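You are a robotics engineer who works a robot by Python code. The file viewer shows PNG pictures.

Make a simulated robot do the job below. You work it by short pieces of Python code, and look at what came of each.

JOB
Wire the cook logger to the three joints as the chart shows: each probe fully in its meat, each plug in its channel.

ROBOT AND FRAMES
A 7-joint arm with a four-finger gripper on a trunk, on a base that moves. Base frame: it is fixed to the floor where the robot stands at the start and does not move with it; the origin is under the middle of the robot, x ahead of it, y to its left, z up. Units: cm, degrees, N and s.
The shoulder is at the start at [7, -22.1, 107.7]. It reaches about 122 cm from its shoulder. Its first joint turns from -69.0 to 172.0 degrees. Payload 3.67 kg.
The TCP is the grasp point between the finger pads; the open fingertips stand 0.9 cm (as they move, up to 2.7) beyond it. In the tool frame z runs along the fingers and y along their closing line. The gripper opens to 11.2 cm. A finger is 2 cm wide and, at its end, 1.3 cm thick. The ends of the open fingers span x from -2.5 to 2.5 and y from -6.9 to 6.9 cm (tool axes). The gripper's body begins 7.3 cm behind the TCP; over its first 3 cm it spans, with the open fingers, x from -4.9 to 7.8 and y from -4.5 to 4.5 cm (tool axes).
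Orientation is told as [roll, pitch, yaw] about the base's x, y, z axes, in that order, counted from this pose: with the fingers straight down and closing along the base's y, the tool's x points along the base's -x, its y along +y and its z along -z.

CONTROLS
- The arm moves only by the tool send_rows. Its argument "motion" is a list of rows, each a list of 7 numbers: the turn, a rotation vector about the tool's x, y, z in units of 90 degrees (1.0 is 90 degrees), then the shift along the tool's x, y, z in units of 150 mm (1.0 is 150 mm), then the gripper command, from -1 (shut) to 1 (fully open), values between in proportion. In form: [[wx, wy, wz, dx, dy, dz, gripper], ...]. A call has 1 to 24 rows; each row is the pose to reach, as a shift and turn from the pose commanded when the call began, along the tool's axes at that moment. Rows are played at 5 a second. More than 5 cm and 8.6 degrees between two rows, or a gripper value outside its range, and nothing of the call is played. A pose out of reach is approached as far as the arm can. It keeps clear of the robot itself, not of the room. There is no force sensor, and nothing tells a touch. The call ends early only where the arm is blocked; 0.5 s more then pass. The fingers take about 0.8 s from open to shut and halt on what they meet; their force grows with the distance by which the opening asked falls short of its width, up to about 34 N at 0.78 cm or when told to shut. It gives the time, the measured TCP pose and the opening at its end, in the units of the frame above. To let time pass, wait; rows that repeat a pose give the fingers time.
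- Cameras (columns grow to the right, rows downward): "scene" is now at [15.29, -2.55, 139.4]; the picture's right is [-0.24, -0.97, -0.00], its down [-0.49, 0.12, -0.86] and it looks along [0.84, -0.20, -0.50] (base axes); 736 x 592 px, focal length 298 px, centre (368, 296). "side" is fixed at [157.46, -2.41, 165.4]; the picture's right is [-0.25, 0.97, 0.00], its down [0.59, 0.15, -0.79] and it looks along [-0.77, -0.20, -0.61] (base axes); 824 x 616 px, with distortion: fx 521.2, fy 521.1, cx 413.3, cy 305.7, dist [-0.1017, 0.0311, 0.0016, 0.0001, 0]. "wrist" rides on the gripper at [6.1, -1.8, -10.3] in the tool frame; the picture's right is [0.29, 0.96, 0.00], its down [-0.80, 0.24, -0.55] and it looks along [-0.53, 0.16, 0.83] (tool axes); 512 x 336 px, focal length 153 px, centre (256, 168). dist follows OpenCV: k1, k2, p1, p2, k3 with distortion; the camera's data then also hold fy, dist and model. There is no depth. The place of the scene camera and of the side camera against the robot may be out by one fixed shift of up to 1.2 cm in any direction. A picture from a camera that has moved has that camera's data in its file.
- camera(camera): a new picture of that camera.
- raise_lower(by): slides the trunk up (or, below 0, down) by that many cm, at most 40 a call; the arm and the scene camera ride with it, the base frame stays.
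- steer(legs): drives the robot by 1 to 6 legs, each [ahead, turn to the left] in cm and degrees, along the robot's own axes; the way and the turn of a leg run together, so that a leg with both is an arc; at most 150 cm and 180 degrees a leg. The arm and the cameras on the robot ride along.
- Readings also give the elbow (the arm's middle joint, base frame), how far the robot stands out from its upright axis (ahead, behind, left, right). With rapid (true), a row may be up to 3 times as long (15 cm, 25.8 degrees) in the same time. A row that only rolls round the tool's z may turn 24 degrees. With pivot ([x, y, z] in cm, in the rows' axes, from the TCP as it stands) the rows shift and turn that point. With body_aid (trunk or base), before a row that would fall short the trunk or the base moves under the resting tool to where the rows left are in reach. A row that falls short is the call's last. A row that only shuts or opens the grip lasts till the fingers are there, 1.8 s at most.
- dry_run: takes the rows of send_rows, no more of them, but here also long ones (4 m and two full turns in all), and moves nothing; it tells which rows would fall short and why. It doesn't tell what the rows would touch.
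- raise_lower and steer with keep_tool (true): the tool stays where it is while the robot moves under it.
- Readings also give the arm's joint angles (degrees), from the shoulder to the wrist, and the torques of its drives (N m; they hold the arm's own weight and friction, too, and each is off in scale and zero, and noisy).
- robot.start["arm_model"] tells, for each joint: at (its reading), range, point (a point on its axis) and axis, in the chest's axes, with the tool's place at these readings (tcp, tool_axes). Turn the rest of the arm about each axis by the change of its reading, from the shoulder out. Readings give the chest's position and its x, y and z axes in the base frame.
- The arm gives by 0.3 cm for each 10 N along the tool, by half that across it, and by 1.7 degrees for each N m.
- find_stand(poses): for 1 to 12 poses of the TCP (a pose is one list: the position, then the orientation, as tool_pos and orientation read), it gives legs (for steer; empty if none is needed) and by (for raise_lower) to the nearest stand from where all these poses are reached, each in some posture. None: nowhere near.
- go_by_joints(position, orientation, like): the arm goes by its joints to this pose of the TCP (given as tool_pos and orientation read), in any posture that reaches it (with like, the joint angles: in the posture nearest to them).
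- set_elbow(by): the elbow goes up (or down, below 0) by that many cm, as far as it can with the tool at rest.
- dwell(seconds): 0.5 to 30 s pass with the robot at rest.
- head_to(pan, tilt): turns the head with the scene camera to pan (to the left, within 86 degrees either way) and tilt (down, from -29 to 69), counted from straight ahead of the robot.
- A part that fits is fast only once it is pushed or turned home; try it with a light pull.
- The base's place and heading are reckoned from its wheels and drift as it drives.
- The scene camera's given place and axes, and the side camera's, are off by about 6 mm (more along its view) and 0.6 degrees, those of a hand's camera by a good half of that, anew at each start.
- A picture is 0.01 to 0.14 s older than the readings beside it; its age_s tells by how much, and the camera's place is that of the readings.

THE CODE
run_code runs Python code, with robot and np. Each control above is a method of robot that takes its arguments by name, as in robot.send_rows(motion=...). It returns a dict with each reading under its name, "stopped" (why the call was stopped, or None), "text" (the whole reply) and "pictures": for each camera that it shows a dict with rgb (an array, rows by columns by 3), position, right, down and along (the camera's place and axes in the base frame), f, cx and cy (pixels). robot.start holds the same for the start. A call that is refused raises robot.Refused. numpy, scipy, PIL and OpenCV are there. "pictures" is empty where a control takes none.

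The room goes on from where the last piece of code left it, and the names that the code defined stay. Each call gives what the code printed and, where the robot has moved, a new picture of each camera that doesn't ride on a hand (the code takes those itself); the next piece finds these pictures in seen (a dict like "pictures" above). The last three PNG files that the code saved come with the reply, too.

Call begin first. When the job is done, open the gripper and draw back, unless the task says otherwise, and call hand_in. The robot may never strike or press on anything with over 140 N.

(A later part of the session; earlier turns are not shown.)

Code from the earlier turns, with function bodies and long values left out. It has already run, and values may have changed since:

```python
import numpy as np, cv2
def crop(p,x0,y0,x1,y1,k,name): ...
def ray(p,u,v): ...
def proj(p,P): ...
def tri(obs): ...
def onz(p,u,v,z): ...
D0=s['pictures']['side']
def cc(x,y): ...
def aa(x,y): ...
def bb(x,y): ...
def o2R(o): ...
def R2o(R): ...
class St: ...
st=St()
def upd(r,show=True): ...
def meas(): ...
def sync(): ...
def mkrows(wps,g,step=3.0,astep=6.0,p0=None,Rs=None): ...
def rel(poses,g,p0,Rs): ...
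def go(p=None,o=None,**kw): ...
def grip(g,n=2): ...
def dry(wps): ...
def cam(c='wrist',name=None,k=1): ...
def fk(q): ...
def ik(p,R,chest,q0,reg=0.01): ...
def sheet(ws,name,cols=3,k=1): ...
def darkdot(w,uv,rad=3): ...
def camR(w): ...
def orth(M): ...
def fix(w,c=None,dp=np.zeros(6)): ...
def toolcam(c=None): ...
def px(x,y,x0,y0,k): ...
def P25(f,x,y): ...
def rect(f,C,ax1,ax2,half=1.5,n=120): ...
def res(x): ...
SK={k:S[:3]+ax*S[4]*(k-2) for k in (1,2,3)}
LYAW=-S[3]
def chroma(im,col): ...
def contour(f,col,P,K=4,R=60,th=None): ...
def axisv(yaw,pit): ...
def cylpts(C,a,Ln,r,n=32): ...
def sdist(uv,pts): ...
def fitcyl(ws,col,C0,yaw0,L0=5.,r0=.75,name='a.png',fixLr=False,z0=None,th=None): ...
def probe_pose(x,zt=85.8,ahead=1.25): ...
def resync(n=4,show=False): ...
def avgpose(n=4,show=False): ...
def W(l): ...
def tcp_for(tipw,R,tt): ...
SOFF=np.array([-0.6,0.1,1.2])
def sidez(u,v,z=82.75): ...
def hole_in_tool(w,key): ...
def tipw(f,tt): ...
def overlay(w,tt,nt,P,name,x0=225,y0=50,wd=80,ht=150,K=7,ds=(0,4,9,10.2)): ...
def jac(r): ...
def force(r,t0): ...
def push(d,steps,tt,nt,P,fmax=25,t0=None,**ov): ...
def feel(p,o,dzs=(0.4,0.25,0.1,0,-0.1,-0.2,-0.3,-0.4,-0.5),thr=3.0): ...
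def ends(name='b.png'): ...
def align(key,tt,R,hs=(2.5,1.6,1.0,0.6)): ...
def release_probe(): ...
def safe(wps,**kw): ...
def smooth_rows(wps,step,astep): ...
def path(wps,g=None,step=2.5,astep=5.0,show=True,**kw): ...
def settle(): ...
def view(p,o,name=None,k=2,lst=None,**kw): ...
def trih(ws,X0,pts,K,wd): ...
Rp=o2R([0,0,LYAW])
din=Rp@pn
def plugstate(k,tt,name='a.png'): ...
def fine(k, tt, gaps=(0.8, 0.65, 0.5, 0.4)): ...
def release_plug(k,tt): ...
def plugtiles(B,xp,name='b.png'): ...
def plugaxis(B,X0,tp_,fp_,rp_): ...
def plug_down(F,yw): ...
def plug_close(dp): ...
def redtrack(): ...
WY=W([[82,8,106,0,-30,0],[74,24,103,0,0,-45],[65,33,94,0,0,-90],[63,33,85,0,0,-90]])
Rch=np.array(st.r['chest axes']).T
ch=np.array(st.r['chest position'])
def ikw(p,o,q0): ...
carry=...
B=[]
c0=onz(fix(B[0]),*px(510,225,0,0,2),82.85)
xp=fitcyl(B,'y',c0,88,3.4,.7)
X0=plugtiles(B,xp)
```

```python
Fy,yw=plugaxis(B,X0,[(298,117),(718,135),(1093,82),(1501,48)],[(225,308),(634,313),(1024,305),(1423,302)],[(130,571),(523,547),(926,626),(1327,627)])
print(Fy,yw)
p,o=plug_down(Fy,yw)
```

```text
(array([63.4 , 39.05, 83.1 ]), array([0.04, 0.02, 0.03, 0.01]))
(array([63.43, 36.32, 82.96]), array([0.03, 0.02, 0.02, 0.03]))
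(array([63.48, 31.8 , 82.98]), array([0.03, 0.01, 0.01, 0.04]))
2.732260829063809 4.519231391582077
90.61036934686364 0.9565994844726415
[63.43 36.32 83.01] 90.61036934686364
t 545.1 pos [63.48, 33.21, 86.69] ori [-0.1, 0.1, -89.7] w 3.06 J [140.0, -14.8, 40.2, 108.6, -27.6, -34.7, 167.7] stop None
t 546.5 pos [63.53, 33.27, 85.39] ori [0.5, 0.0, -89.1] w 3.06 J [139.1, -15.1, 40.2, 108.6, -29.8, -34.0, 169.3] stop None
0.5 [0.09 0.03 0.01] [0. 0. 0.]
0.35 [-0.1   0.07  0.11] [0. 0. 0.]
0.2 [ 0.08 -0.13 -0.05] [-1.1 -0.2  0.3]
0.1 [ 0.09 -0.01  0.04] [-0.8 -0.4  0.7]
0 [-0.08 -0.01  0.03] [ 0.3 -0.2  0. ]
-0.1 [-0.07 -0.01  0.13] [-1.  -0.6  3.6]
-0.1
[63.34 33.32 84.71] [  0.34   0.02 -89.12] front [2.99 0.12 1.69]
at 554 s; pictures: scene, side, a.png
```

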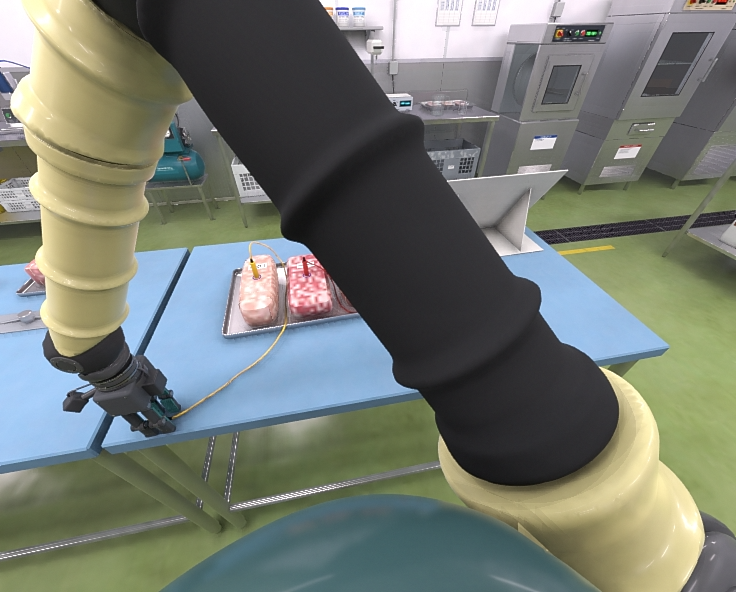

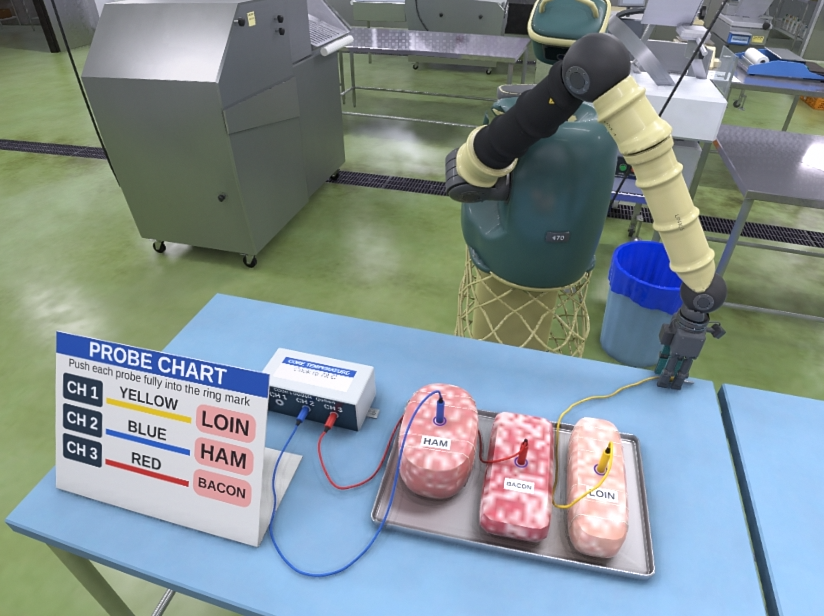

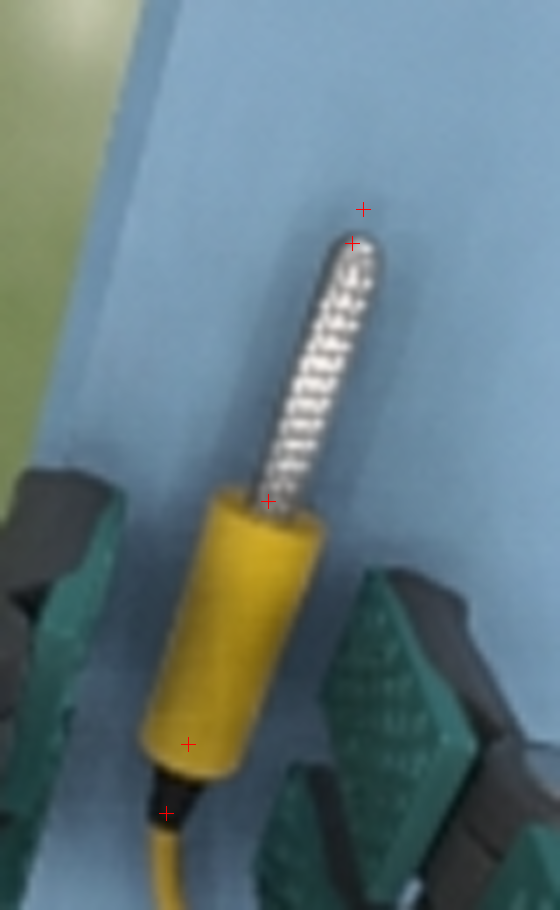

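```python
plug_close(np.array([0.08,-0.15,0.2]))
```

```text
t 554.1 pos [63.64, 33.28, 84.76] ori [0.3, 0.0, -89.1] w 3.06 J [138.1, -15.0, 40.1, 108.6, -31.2, -33.7, 170.3] stop None
t 555.6 pos [63.64, 33.29, 84.74] ori [0.4, 0.0, -89.1] w 1.8 J [138.1, -15.1, 40.0, 108.6, -31.2, -33.6, 170.3] stop None
t 556.6 pos [63.63, 33.24, 84.85] ori [0.4, 0.0, -89.1] w 1.41 J [138.1, -15.0, 40.1, 108.6, -31.2, -33.7, 170.3] stop None
[63.51 33.32 84.71] [  0.39  -0.02 -89.09]
[63.61 33.23 84.78] [  0.38   0.   -89.1 ]
t 558.8 pos [63.5, 33.13, 88.88] ori [0.4, 0.0, -89.1] w 1.41 J [142.0, -14.1, 40.8, 108.7, -26.3, -36.3, 166.3] stop None
at 559 s; pictures: scene, side, a.png
```

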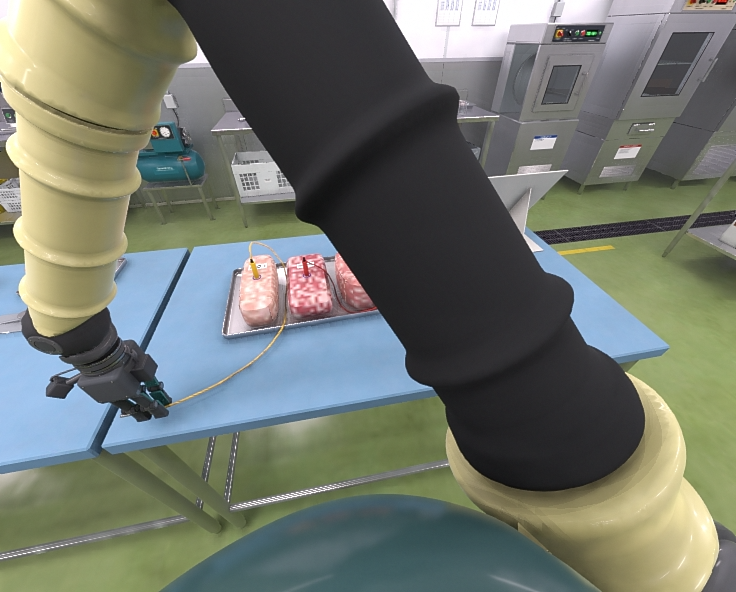

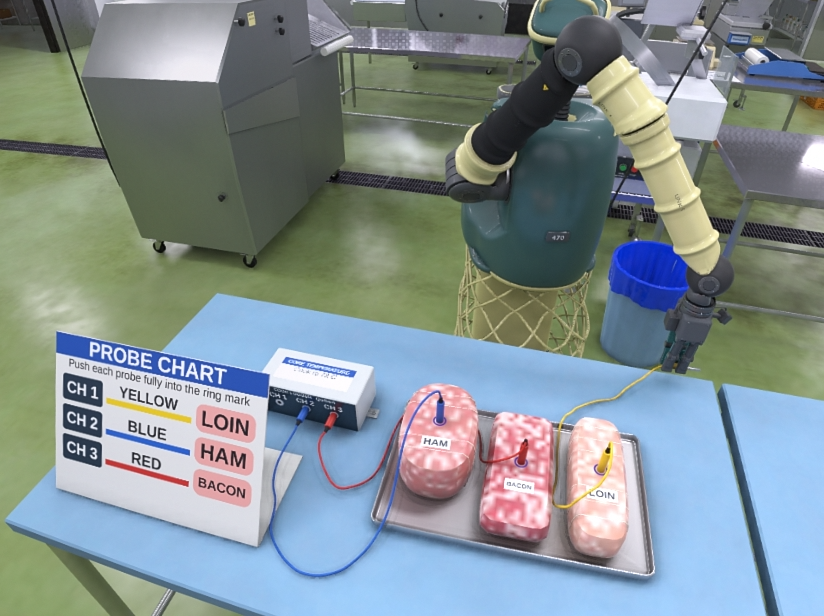

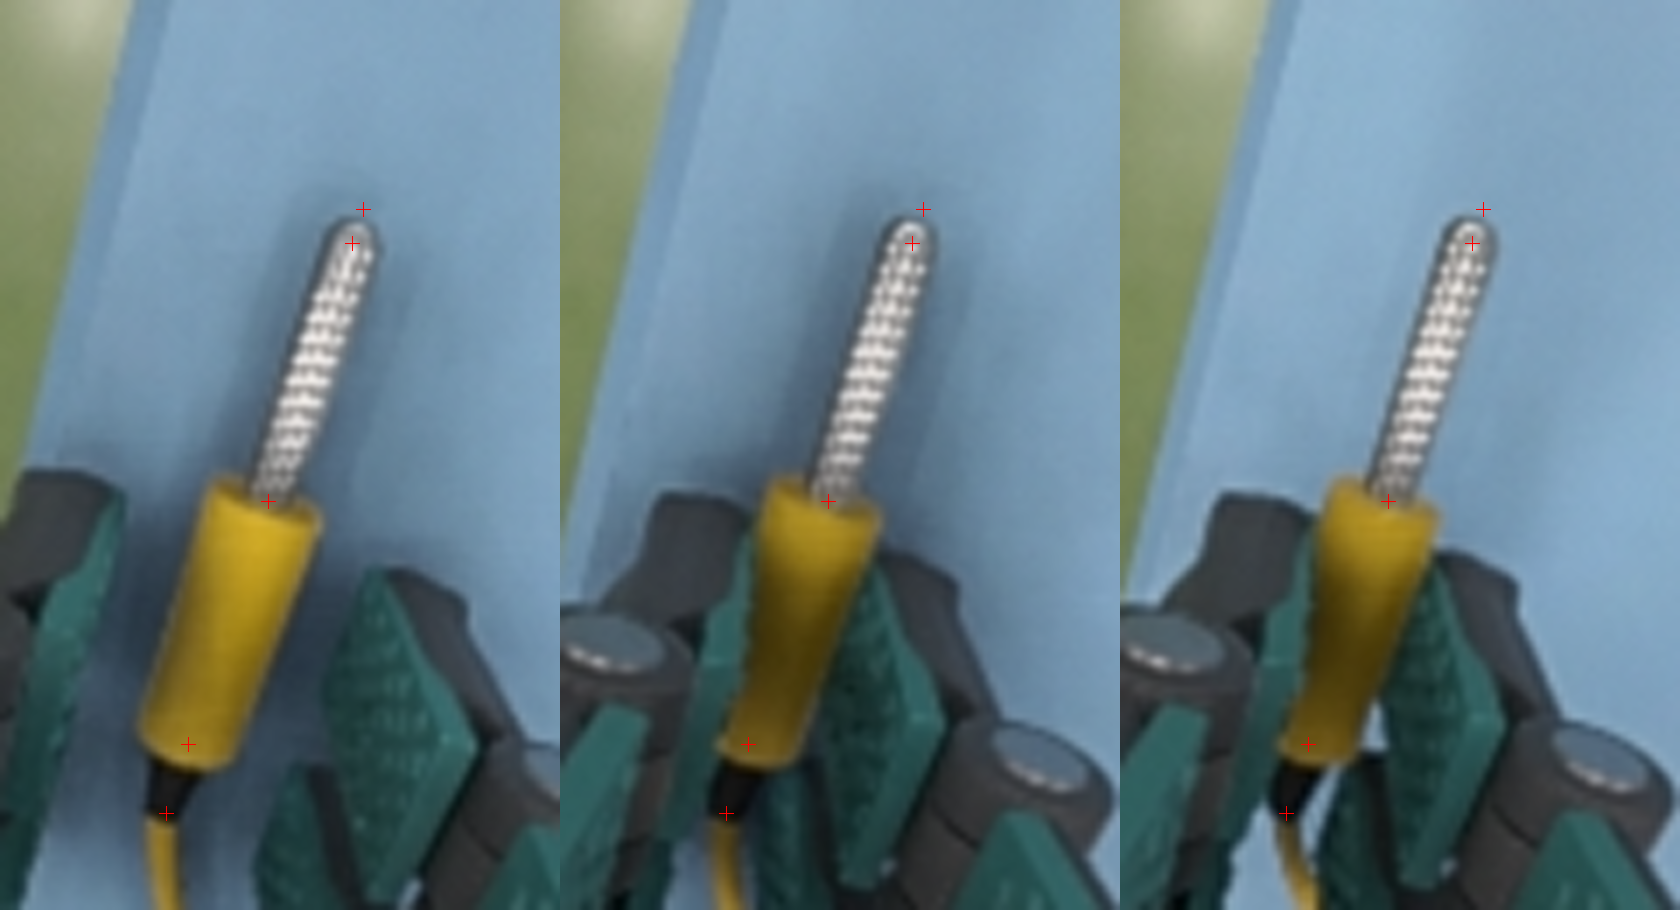

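```python
ptip_y=np.array([6.08,0.0,1.97])
WY=W([[68,30,102,0,0,-88],[82,24,125,0,0,-70],[100,15,136,0,0,-45],[105,-5,136,0,0,-20],[105,-25,132,0,0,0],[102.5,-33,120,0,0,0],[101,-34,103,0,0,0],[100.6,-40,95,0,0,LYAW],[100.6,-46.7,92,0,0,LYAW],[100.6,-46.7,88,0,0,LYAW],[96.5,-46.7,88,0,0,LYAW]])
print(dry(WY))
safe(WY[:3],step=2.2,astep=4);settle()
```

```text
every row is in reach
t 566.9 pos [99.88, 15.18, 136.16] ori [0.1, -0.1, -44.8] w 1.41 J [137.2, 7.8, 46.6, 48.3, -35.0, -100.7, 86.7] stop None
at 568 s; pictures: scene, side
```

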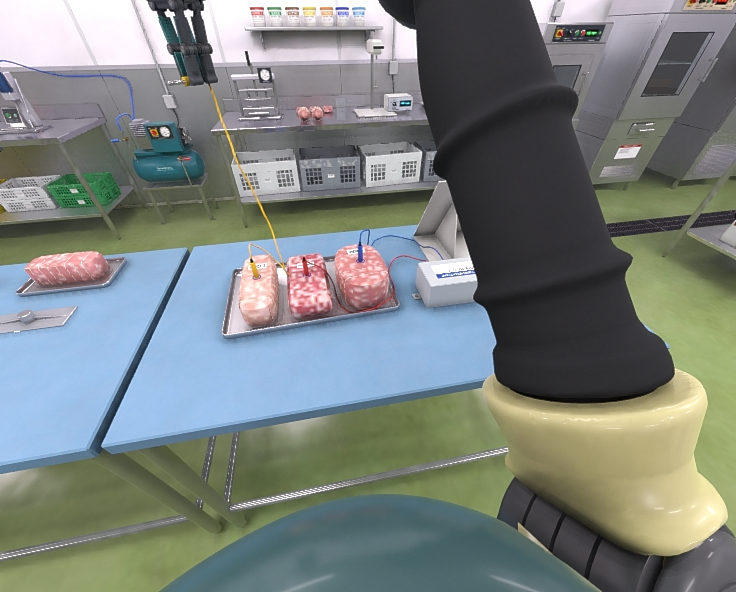

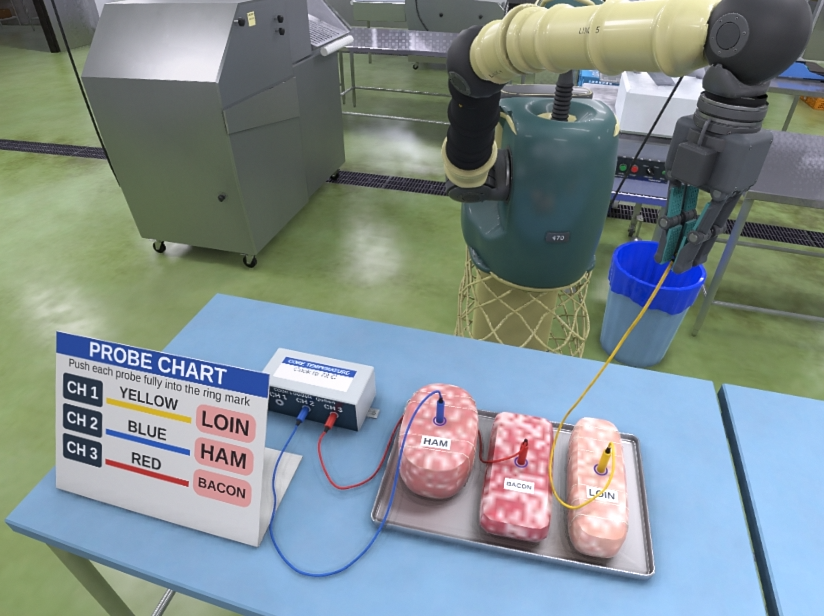

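```python
safe(W([[107,-5,135,0,0,-15]]),step=2,astep=4);settle()
sd=cam('side');crop(sd,330,300,700,580,3,'a.png')
sc=cam('scene');crop(sc,200,130,460,340,4,'b.png')
```

```text
t 570.7 pos [106.81, -4.86, 135.27] ori [0.2, -0.1, -15.0] w 1.41 J [136.0, 21.6, 47.0, 48.8, -45.0, -103.1, 46.0] stop None
at 571 s; pictures: scene, side, a.png, b.png
```

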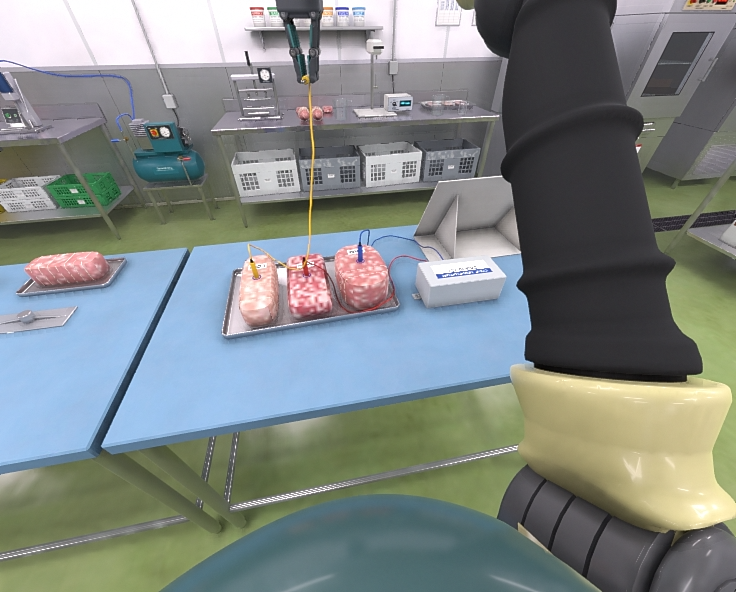

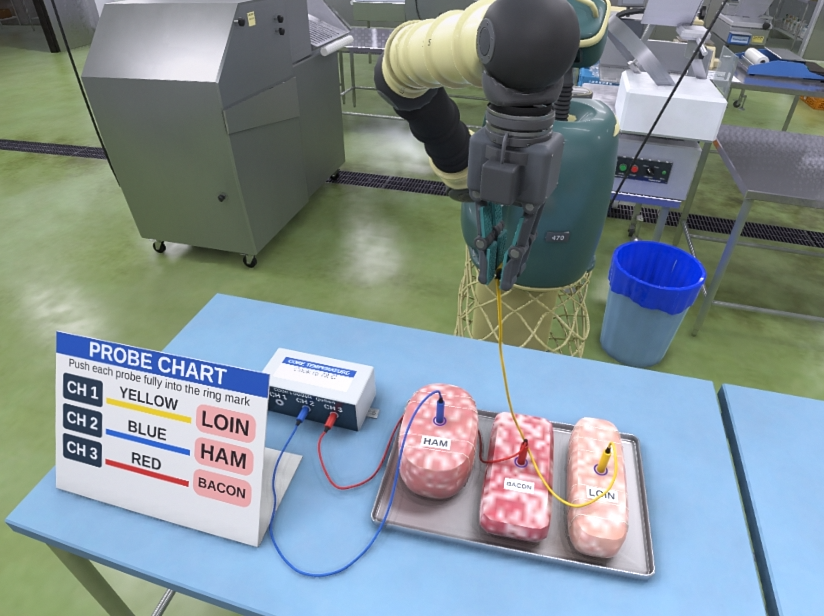

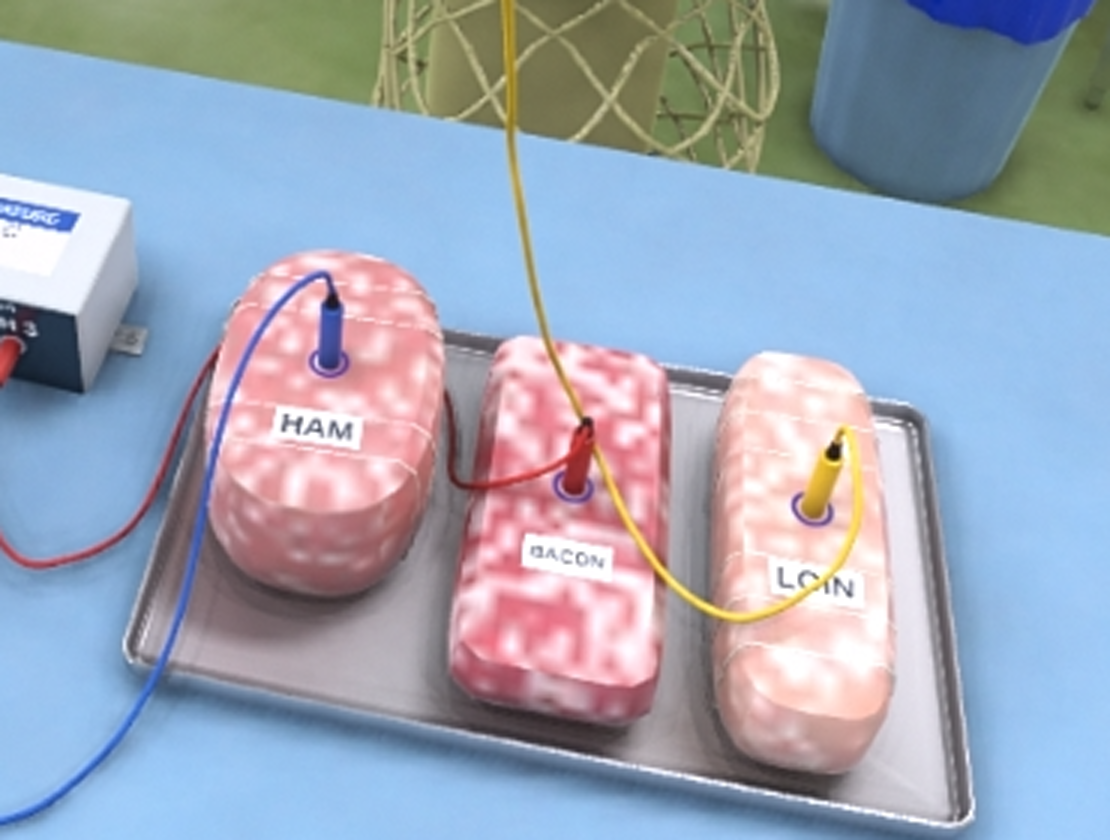

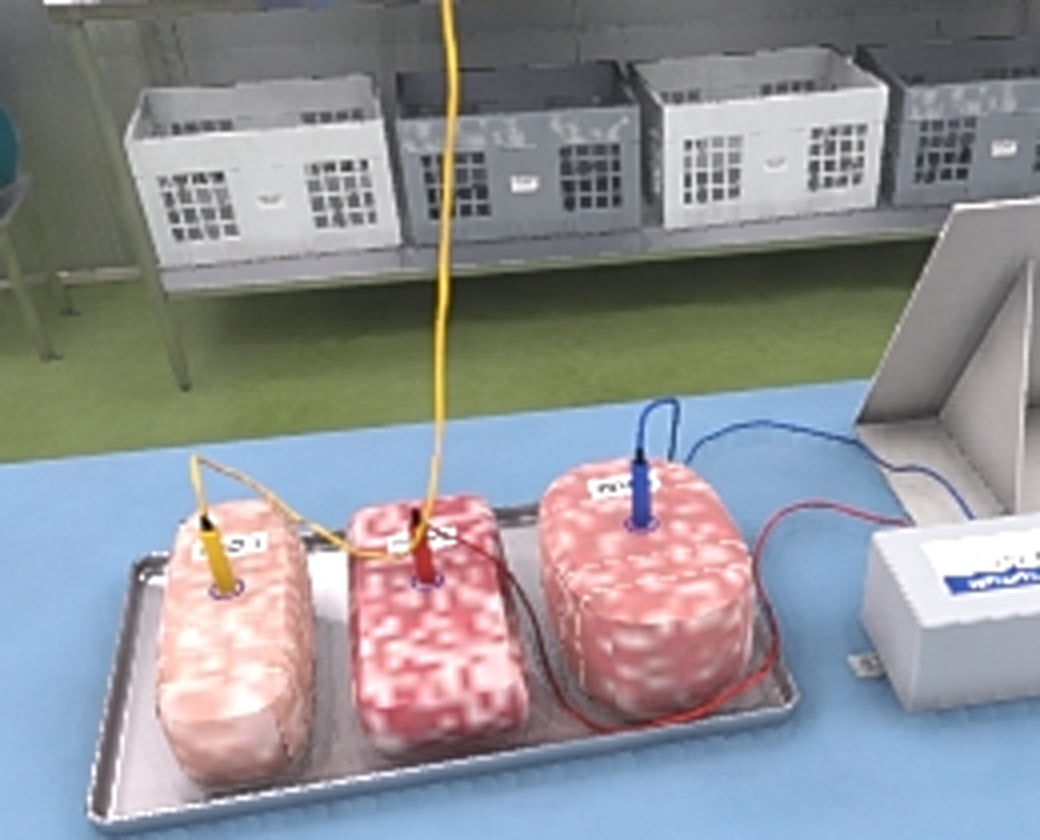

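```python
a=cv2.resize(sd['rgb'][425:515,495:585],None,fx=9,fy=9,interpolation=cv2.INTER_CUBIC)
b=cv2.resize(sc['rgb'][235:289,275:329],None,fx=15,fy=15,interpolation=cv2.INTER_CUBIC)
sheet([a,b],'a.png',2)
for uv in [(sc,200+400/4,130+556/4),(sc,200+425/4,130+525/4),(sc,200+434/4,130+470/4)]:
    o_,d_=ray(*uv);print([(proj(D0,o_+d_*(x-o_[0])/d_[0]-SOFF*0.5).round(0),round(o_[2]+d_[2]*(x-o_[0])/d_[0],1)) for x in (94,97,100,103)])
```

```text
[(array([533., 427.]), np.float64(92.6)), (array([531., 448.]), np.float64(90.5)), (array([529., 470.]), np.float64(88.3)), (array([527., 492.]), np.float64(86.1))]
[(array([524., 417.]), np.float64(94.8)), (array([522., 438.]), np.float64(92.8)), (array([519., 459.]), np.float64(90.7)), (array([516., 481.]), np.float64(88.6))]
[(array([521., 401.]), np.float64(98.8)), (array([518., 421.]), np.float64(97.0)), (array([515., 442.]), np.float64(95.1)), (array([512., 463.]), np.float64(93.2))]
at 571 s; pictures: a.png
```

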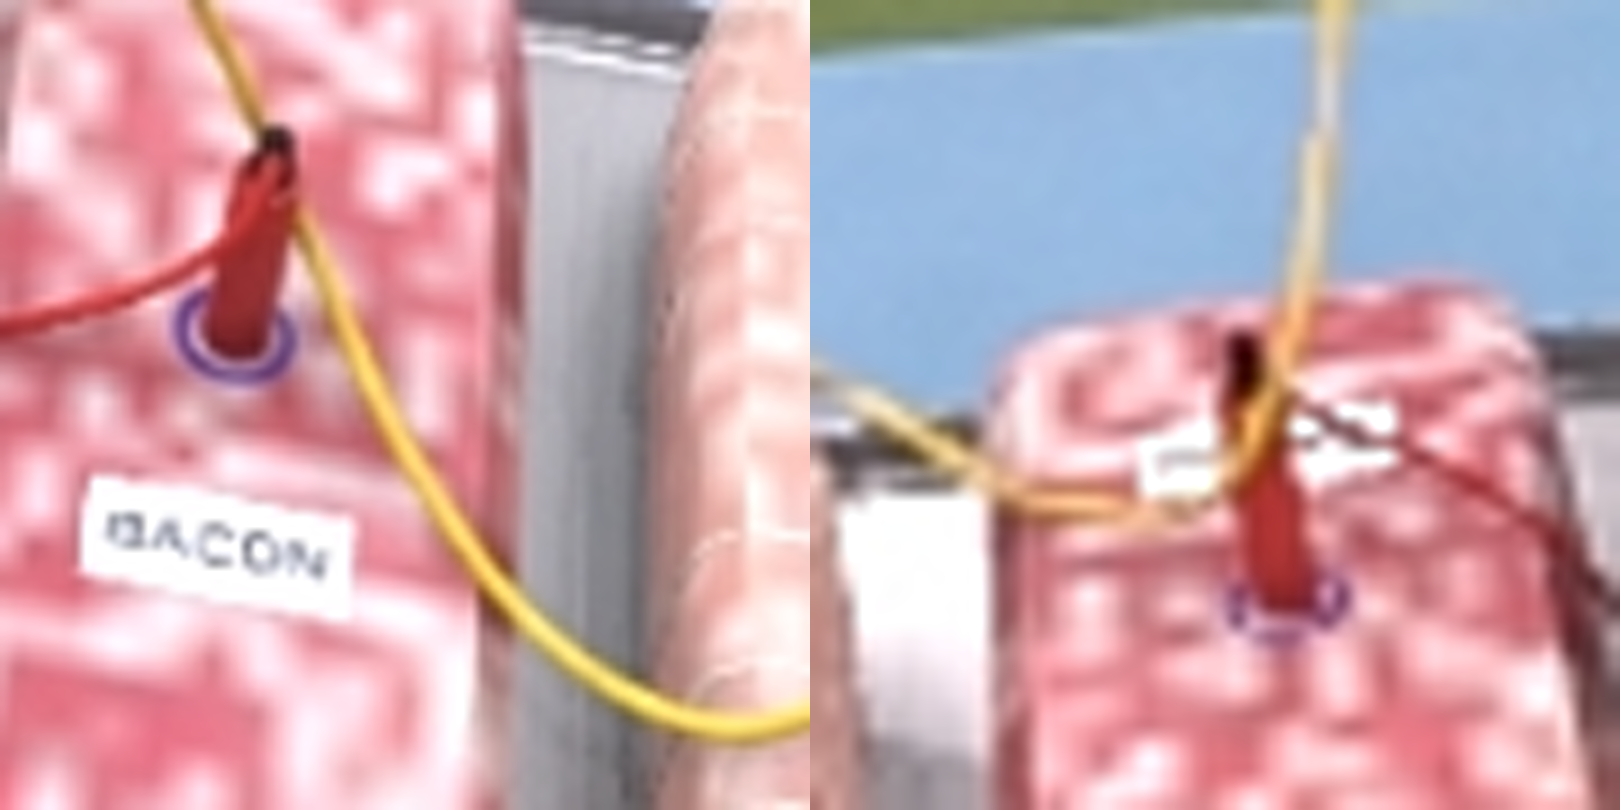

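```python
print(dry(W([[105,-8,143,0,0,-10]])))
safe(W([[105,-8,143,0,0,-10]]),step=1.2,astep=4);settle();robot.dwell(seconds=1.5)
sd=cam('side');sc=cam('scene')
a=cv2.resize(sd['rgb'][380:560,450:630],None,fx=4.5,fy=4.5,interpolation=cv2.INTER_CUBIC)
b=cv2.resize(sc['rgb'][210:300,245:335],None,fx=9,fy=9,interpolation=cv2.INTER_CUBIC)
sheet([a,b],'a.png',2)
```

```text
every row is in reach
t 573.7 pos [105.05, -7.91, 143.14] ori [0.1, -0.2, -9.9] w 1.41 J [138.2, 19.8, 47.5, 40.4, -45.4, -111.0, 36.7] stop None
at 576 s; pictures: scene, side, a.png
```

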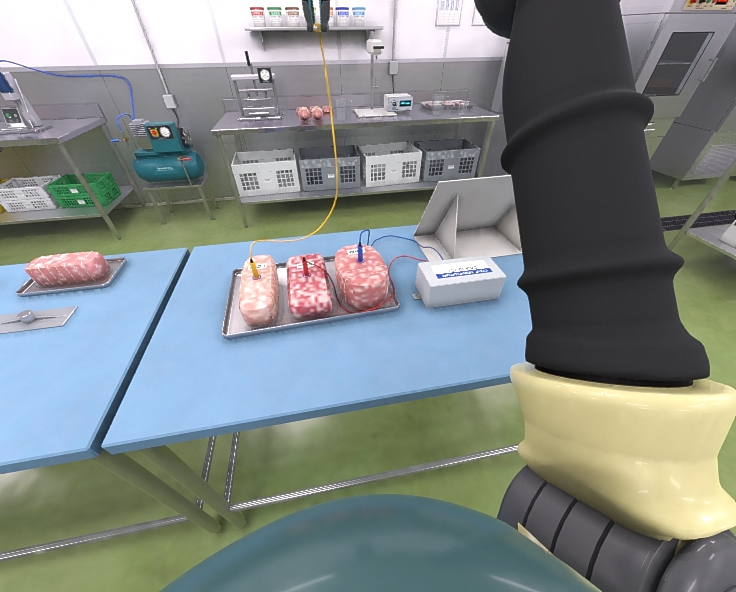

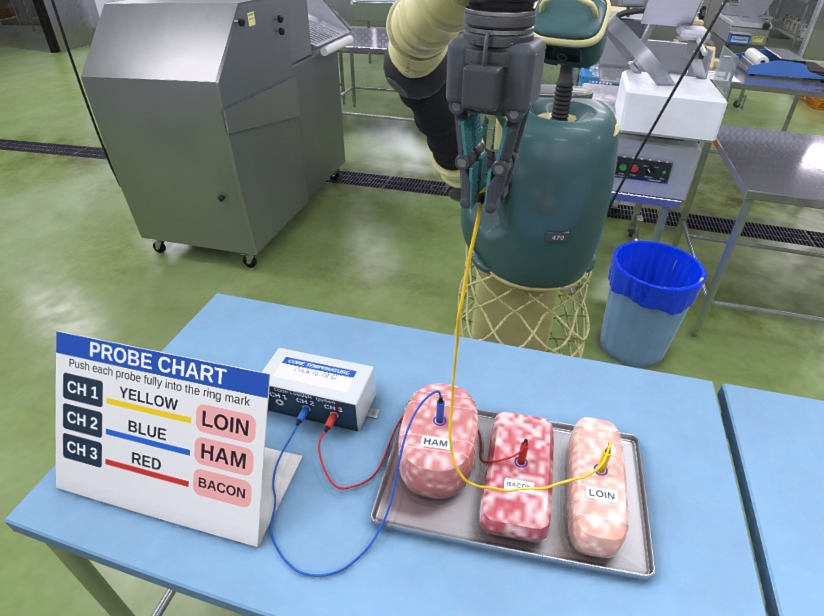

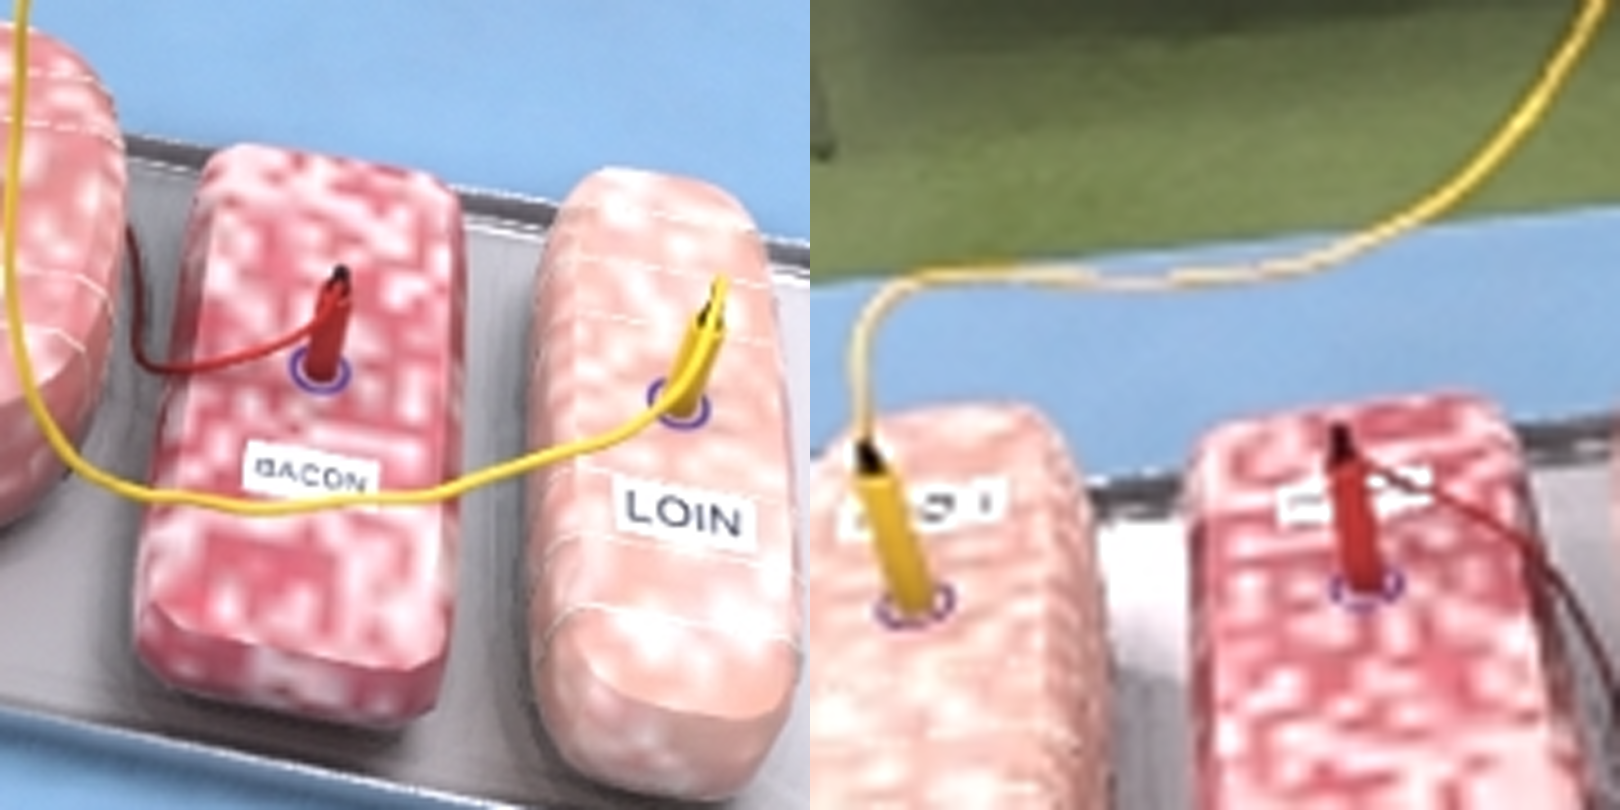

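```python
safe(W([[104,-26,134,0,0,0],[101.5,-32,120,0,0,0]]),step=2,astep=4);settle()
ends('a.png')
safe(W([[100.5,-33,103,0,0,0],[100.3,-37,96,0,0,LYAW]]),step=1.8,astep=4);settle();print(st.r['elbow'])
ends()
w=cam('wrist','c.png',2)
```

```text
t 582.5 pos [101.86, -31.97, 119.95] ori [0.1, -0.3, 0.2] w 1.41 J [144.3, 51.8, 41.5, 78.1, -60.4, -94.8, 28.5] stop None
t 586.7 pos [100.55, -37.04, 96.16] ori [0.1, -0.1, -0.7] w 1.41 J [136.3, 62.0, 34.7, 89.7, -69.8, -78.1, 31.2] stop None
[58.13, -57.88, 126.96]
at 587 s; pictures: scene, side, a.png, b.png, c.png
```

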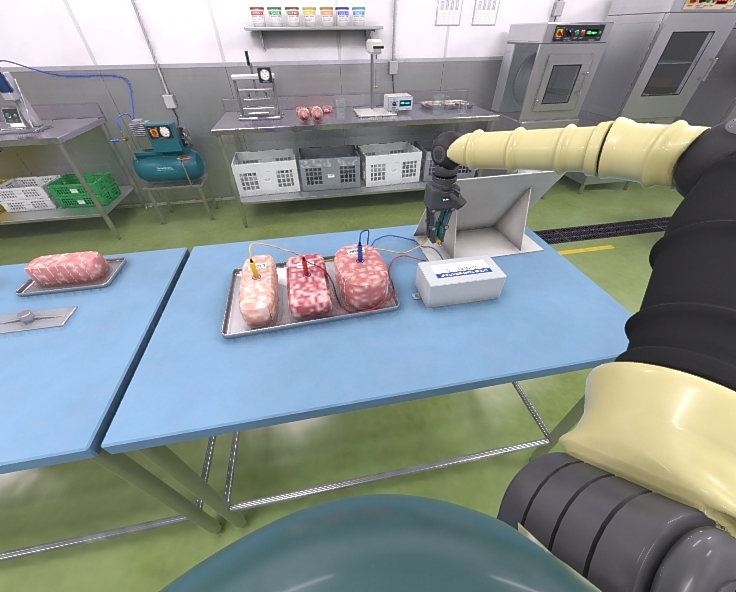

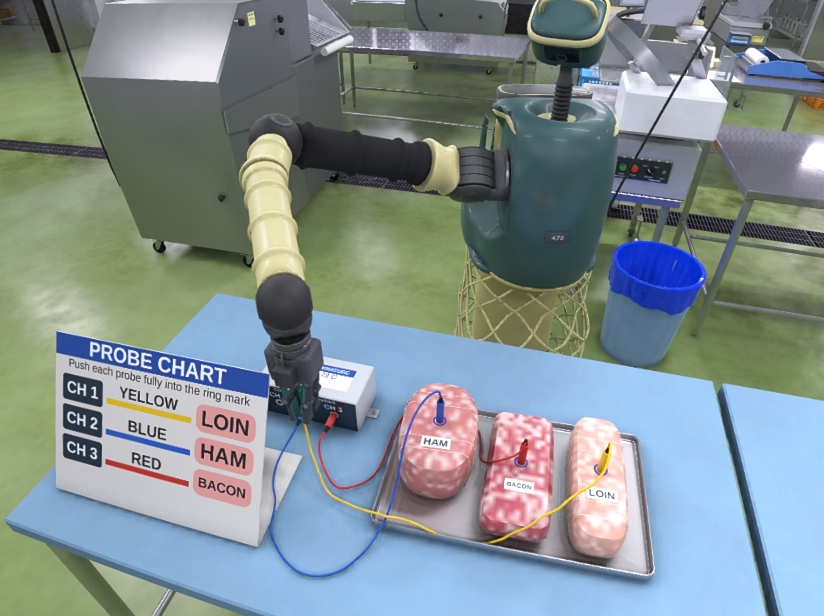

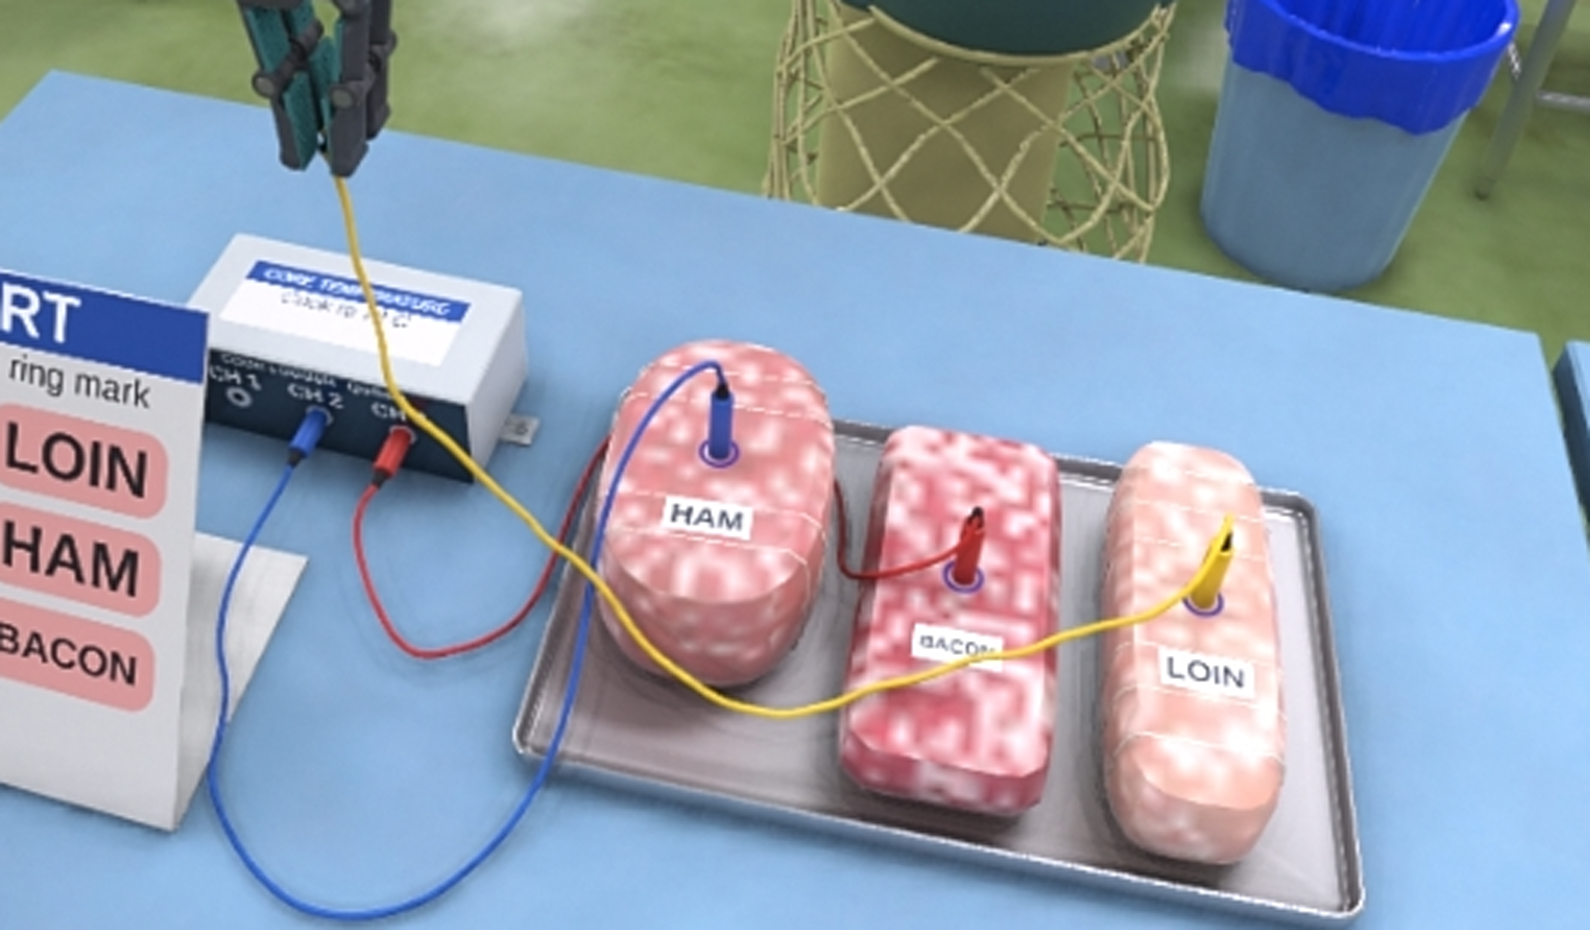

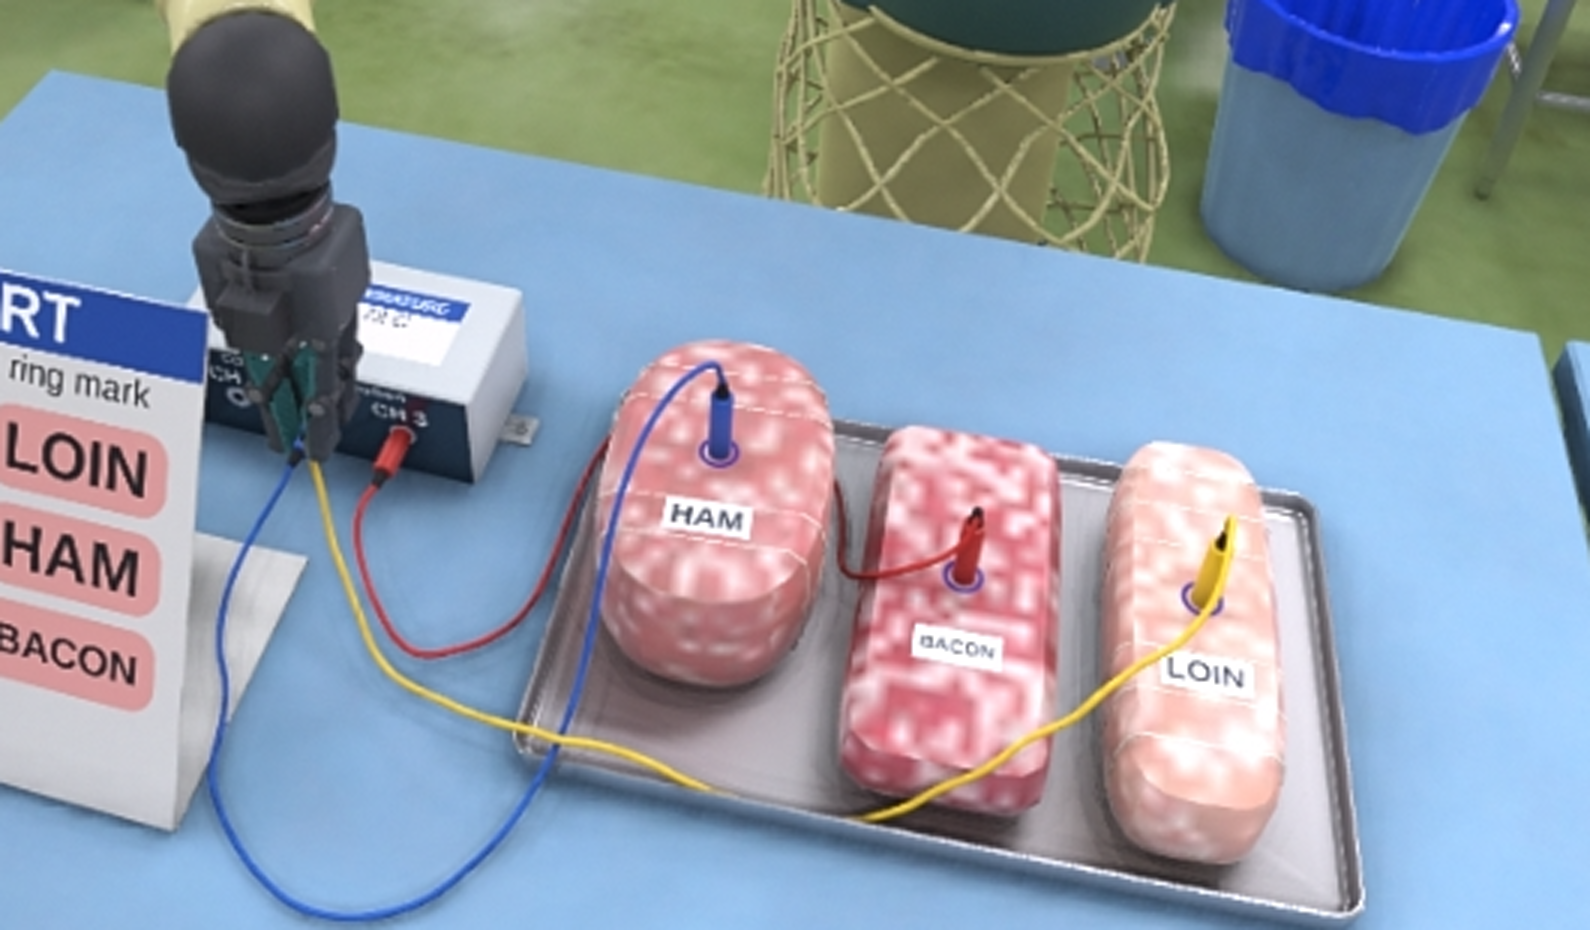

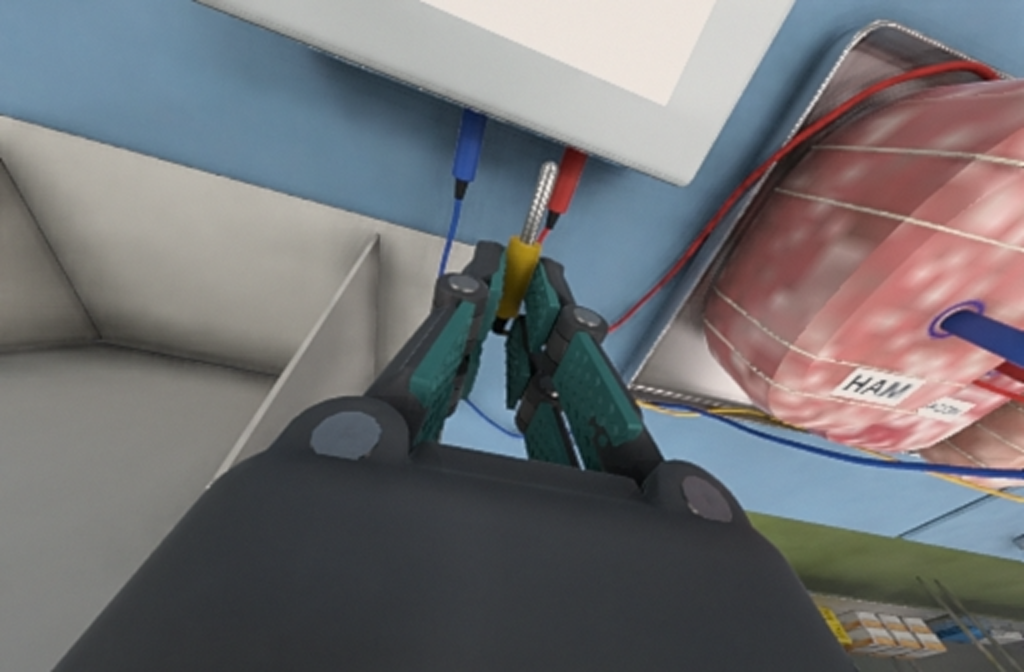

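```python
f=fix(w)
for uv in [(378,237),(300,350),(212,484)]:
    o_,d_=ray(f,*px(*uv,0,0,2));print(o_+d_*(-46.7-o_[1])/d_[1])
st.p,st.R=f['tp2'],f['tR2']
T=tcp_for(SK[1]-din*0.75,Rp,ptip_y);print(T)
safe([(T+[0,2,5],Rp),(T+[0,0,3],Rp),(T,Rp)],step=1.0,astep=3);settle()
w,f,T=plugstate(1,ptip_y,'a.png');st.p,st.R=f['tp2'],f['tR2']
ends()
```

```text
[103.64 -46.7   82.27]
[106.49 -46.7   93.48]
[108.39 -46.7   99.84]
[100.5  -46.73  88.06]
t 591.2 pos [100.52, -46.59, 88.12] ori [-0.2, 0.1, -1.8] w 1.41 J [133.6, 67.8, 31.1, 85.8, -73.3, -74.3, 24.2] stop None
tip-socket [0.79 0.14 0.03] ori [-0.19 -0.   -1.72] lag [0.04 0.12 0.03]
at 592 s; pictures: scene, side, a.png, b.png
```

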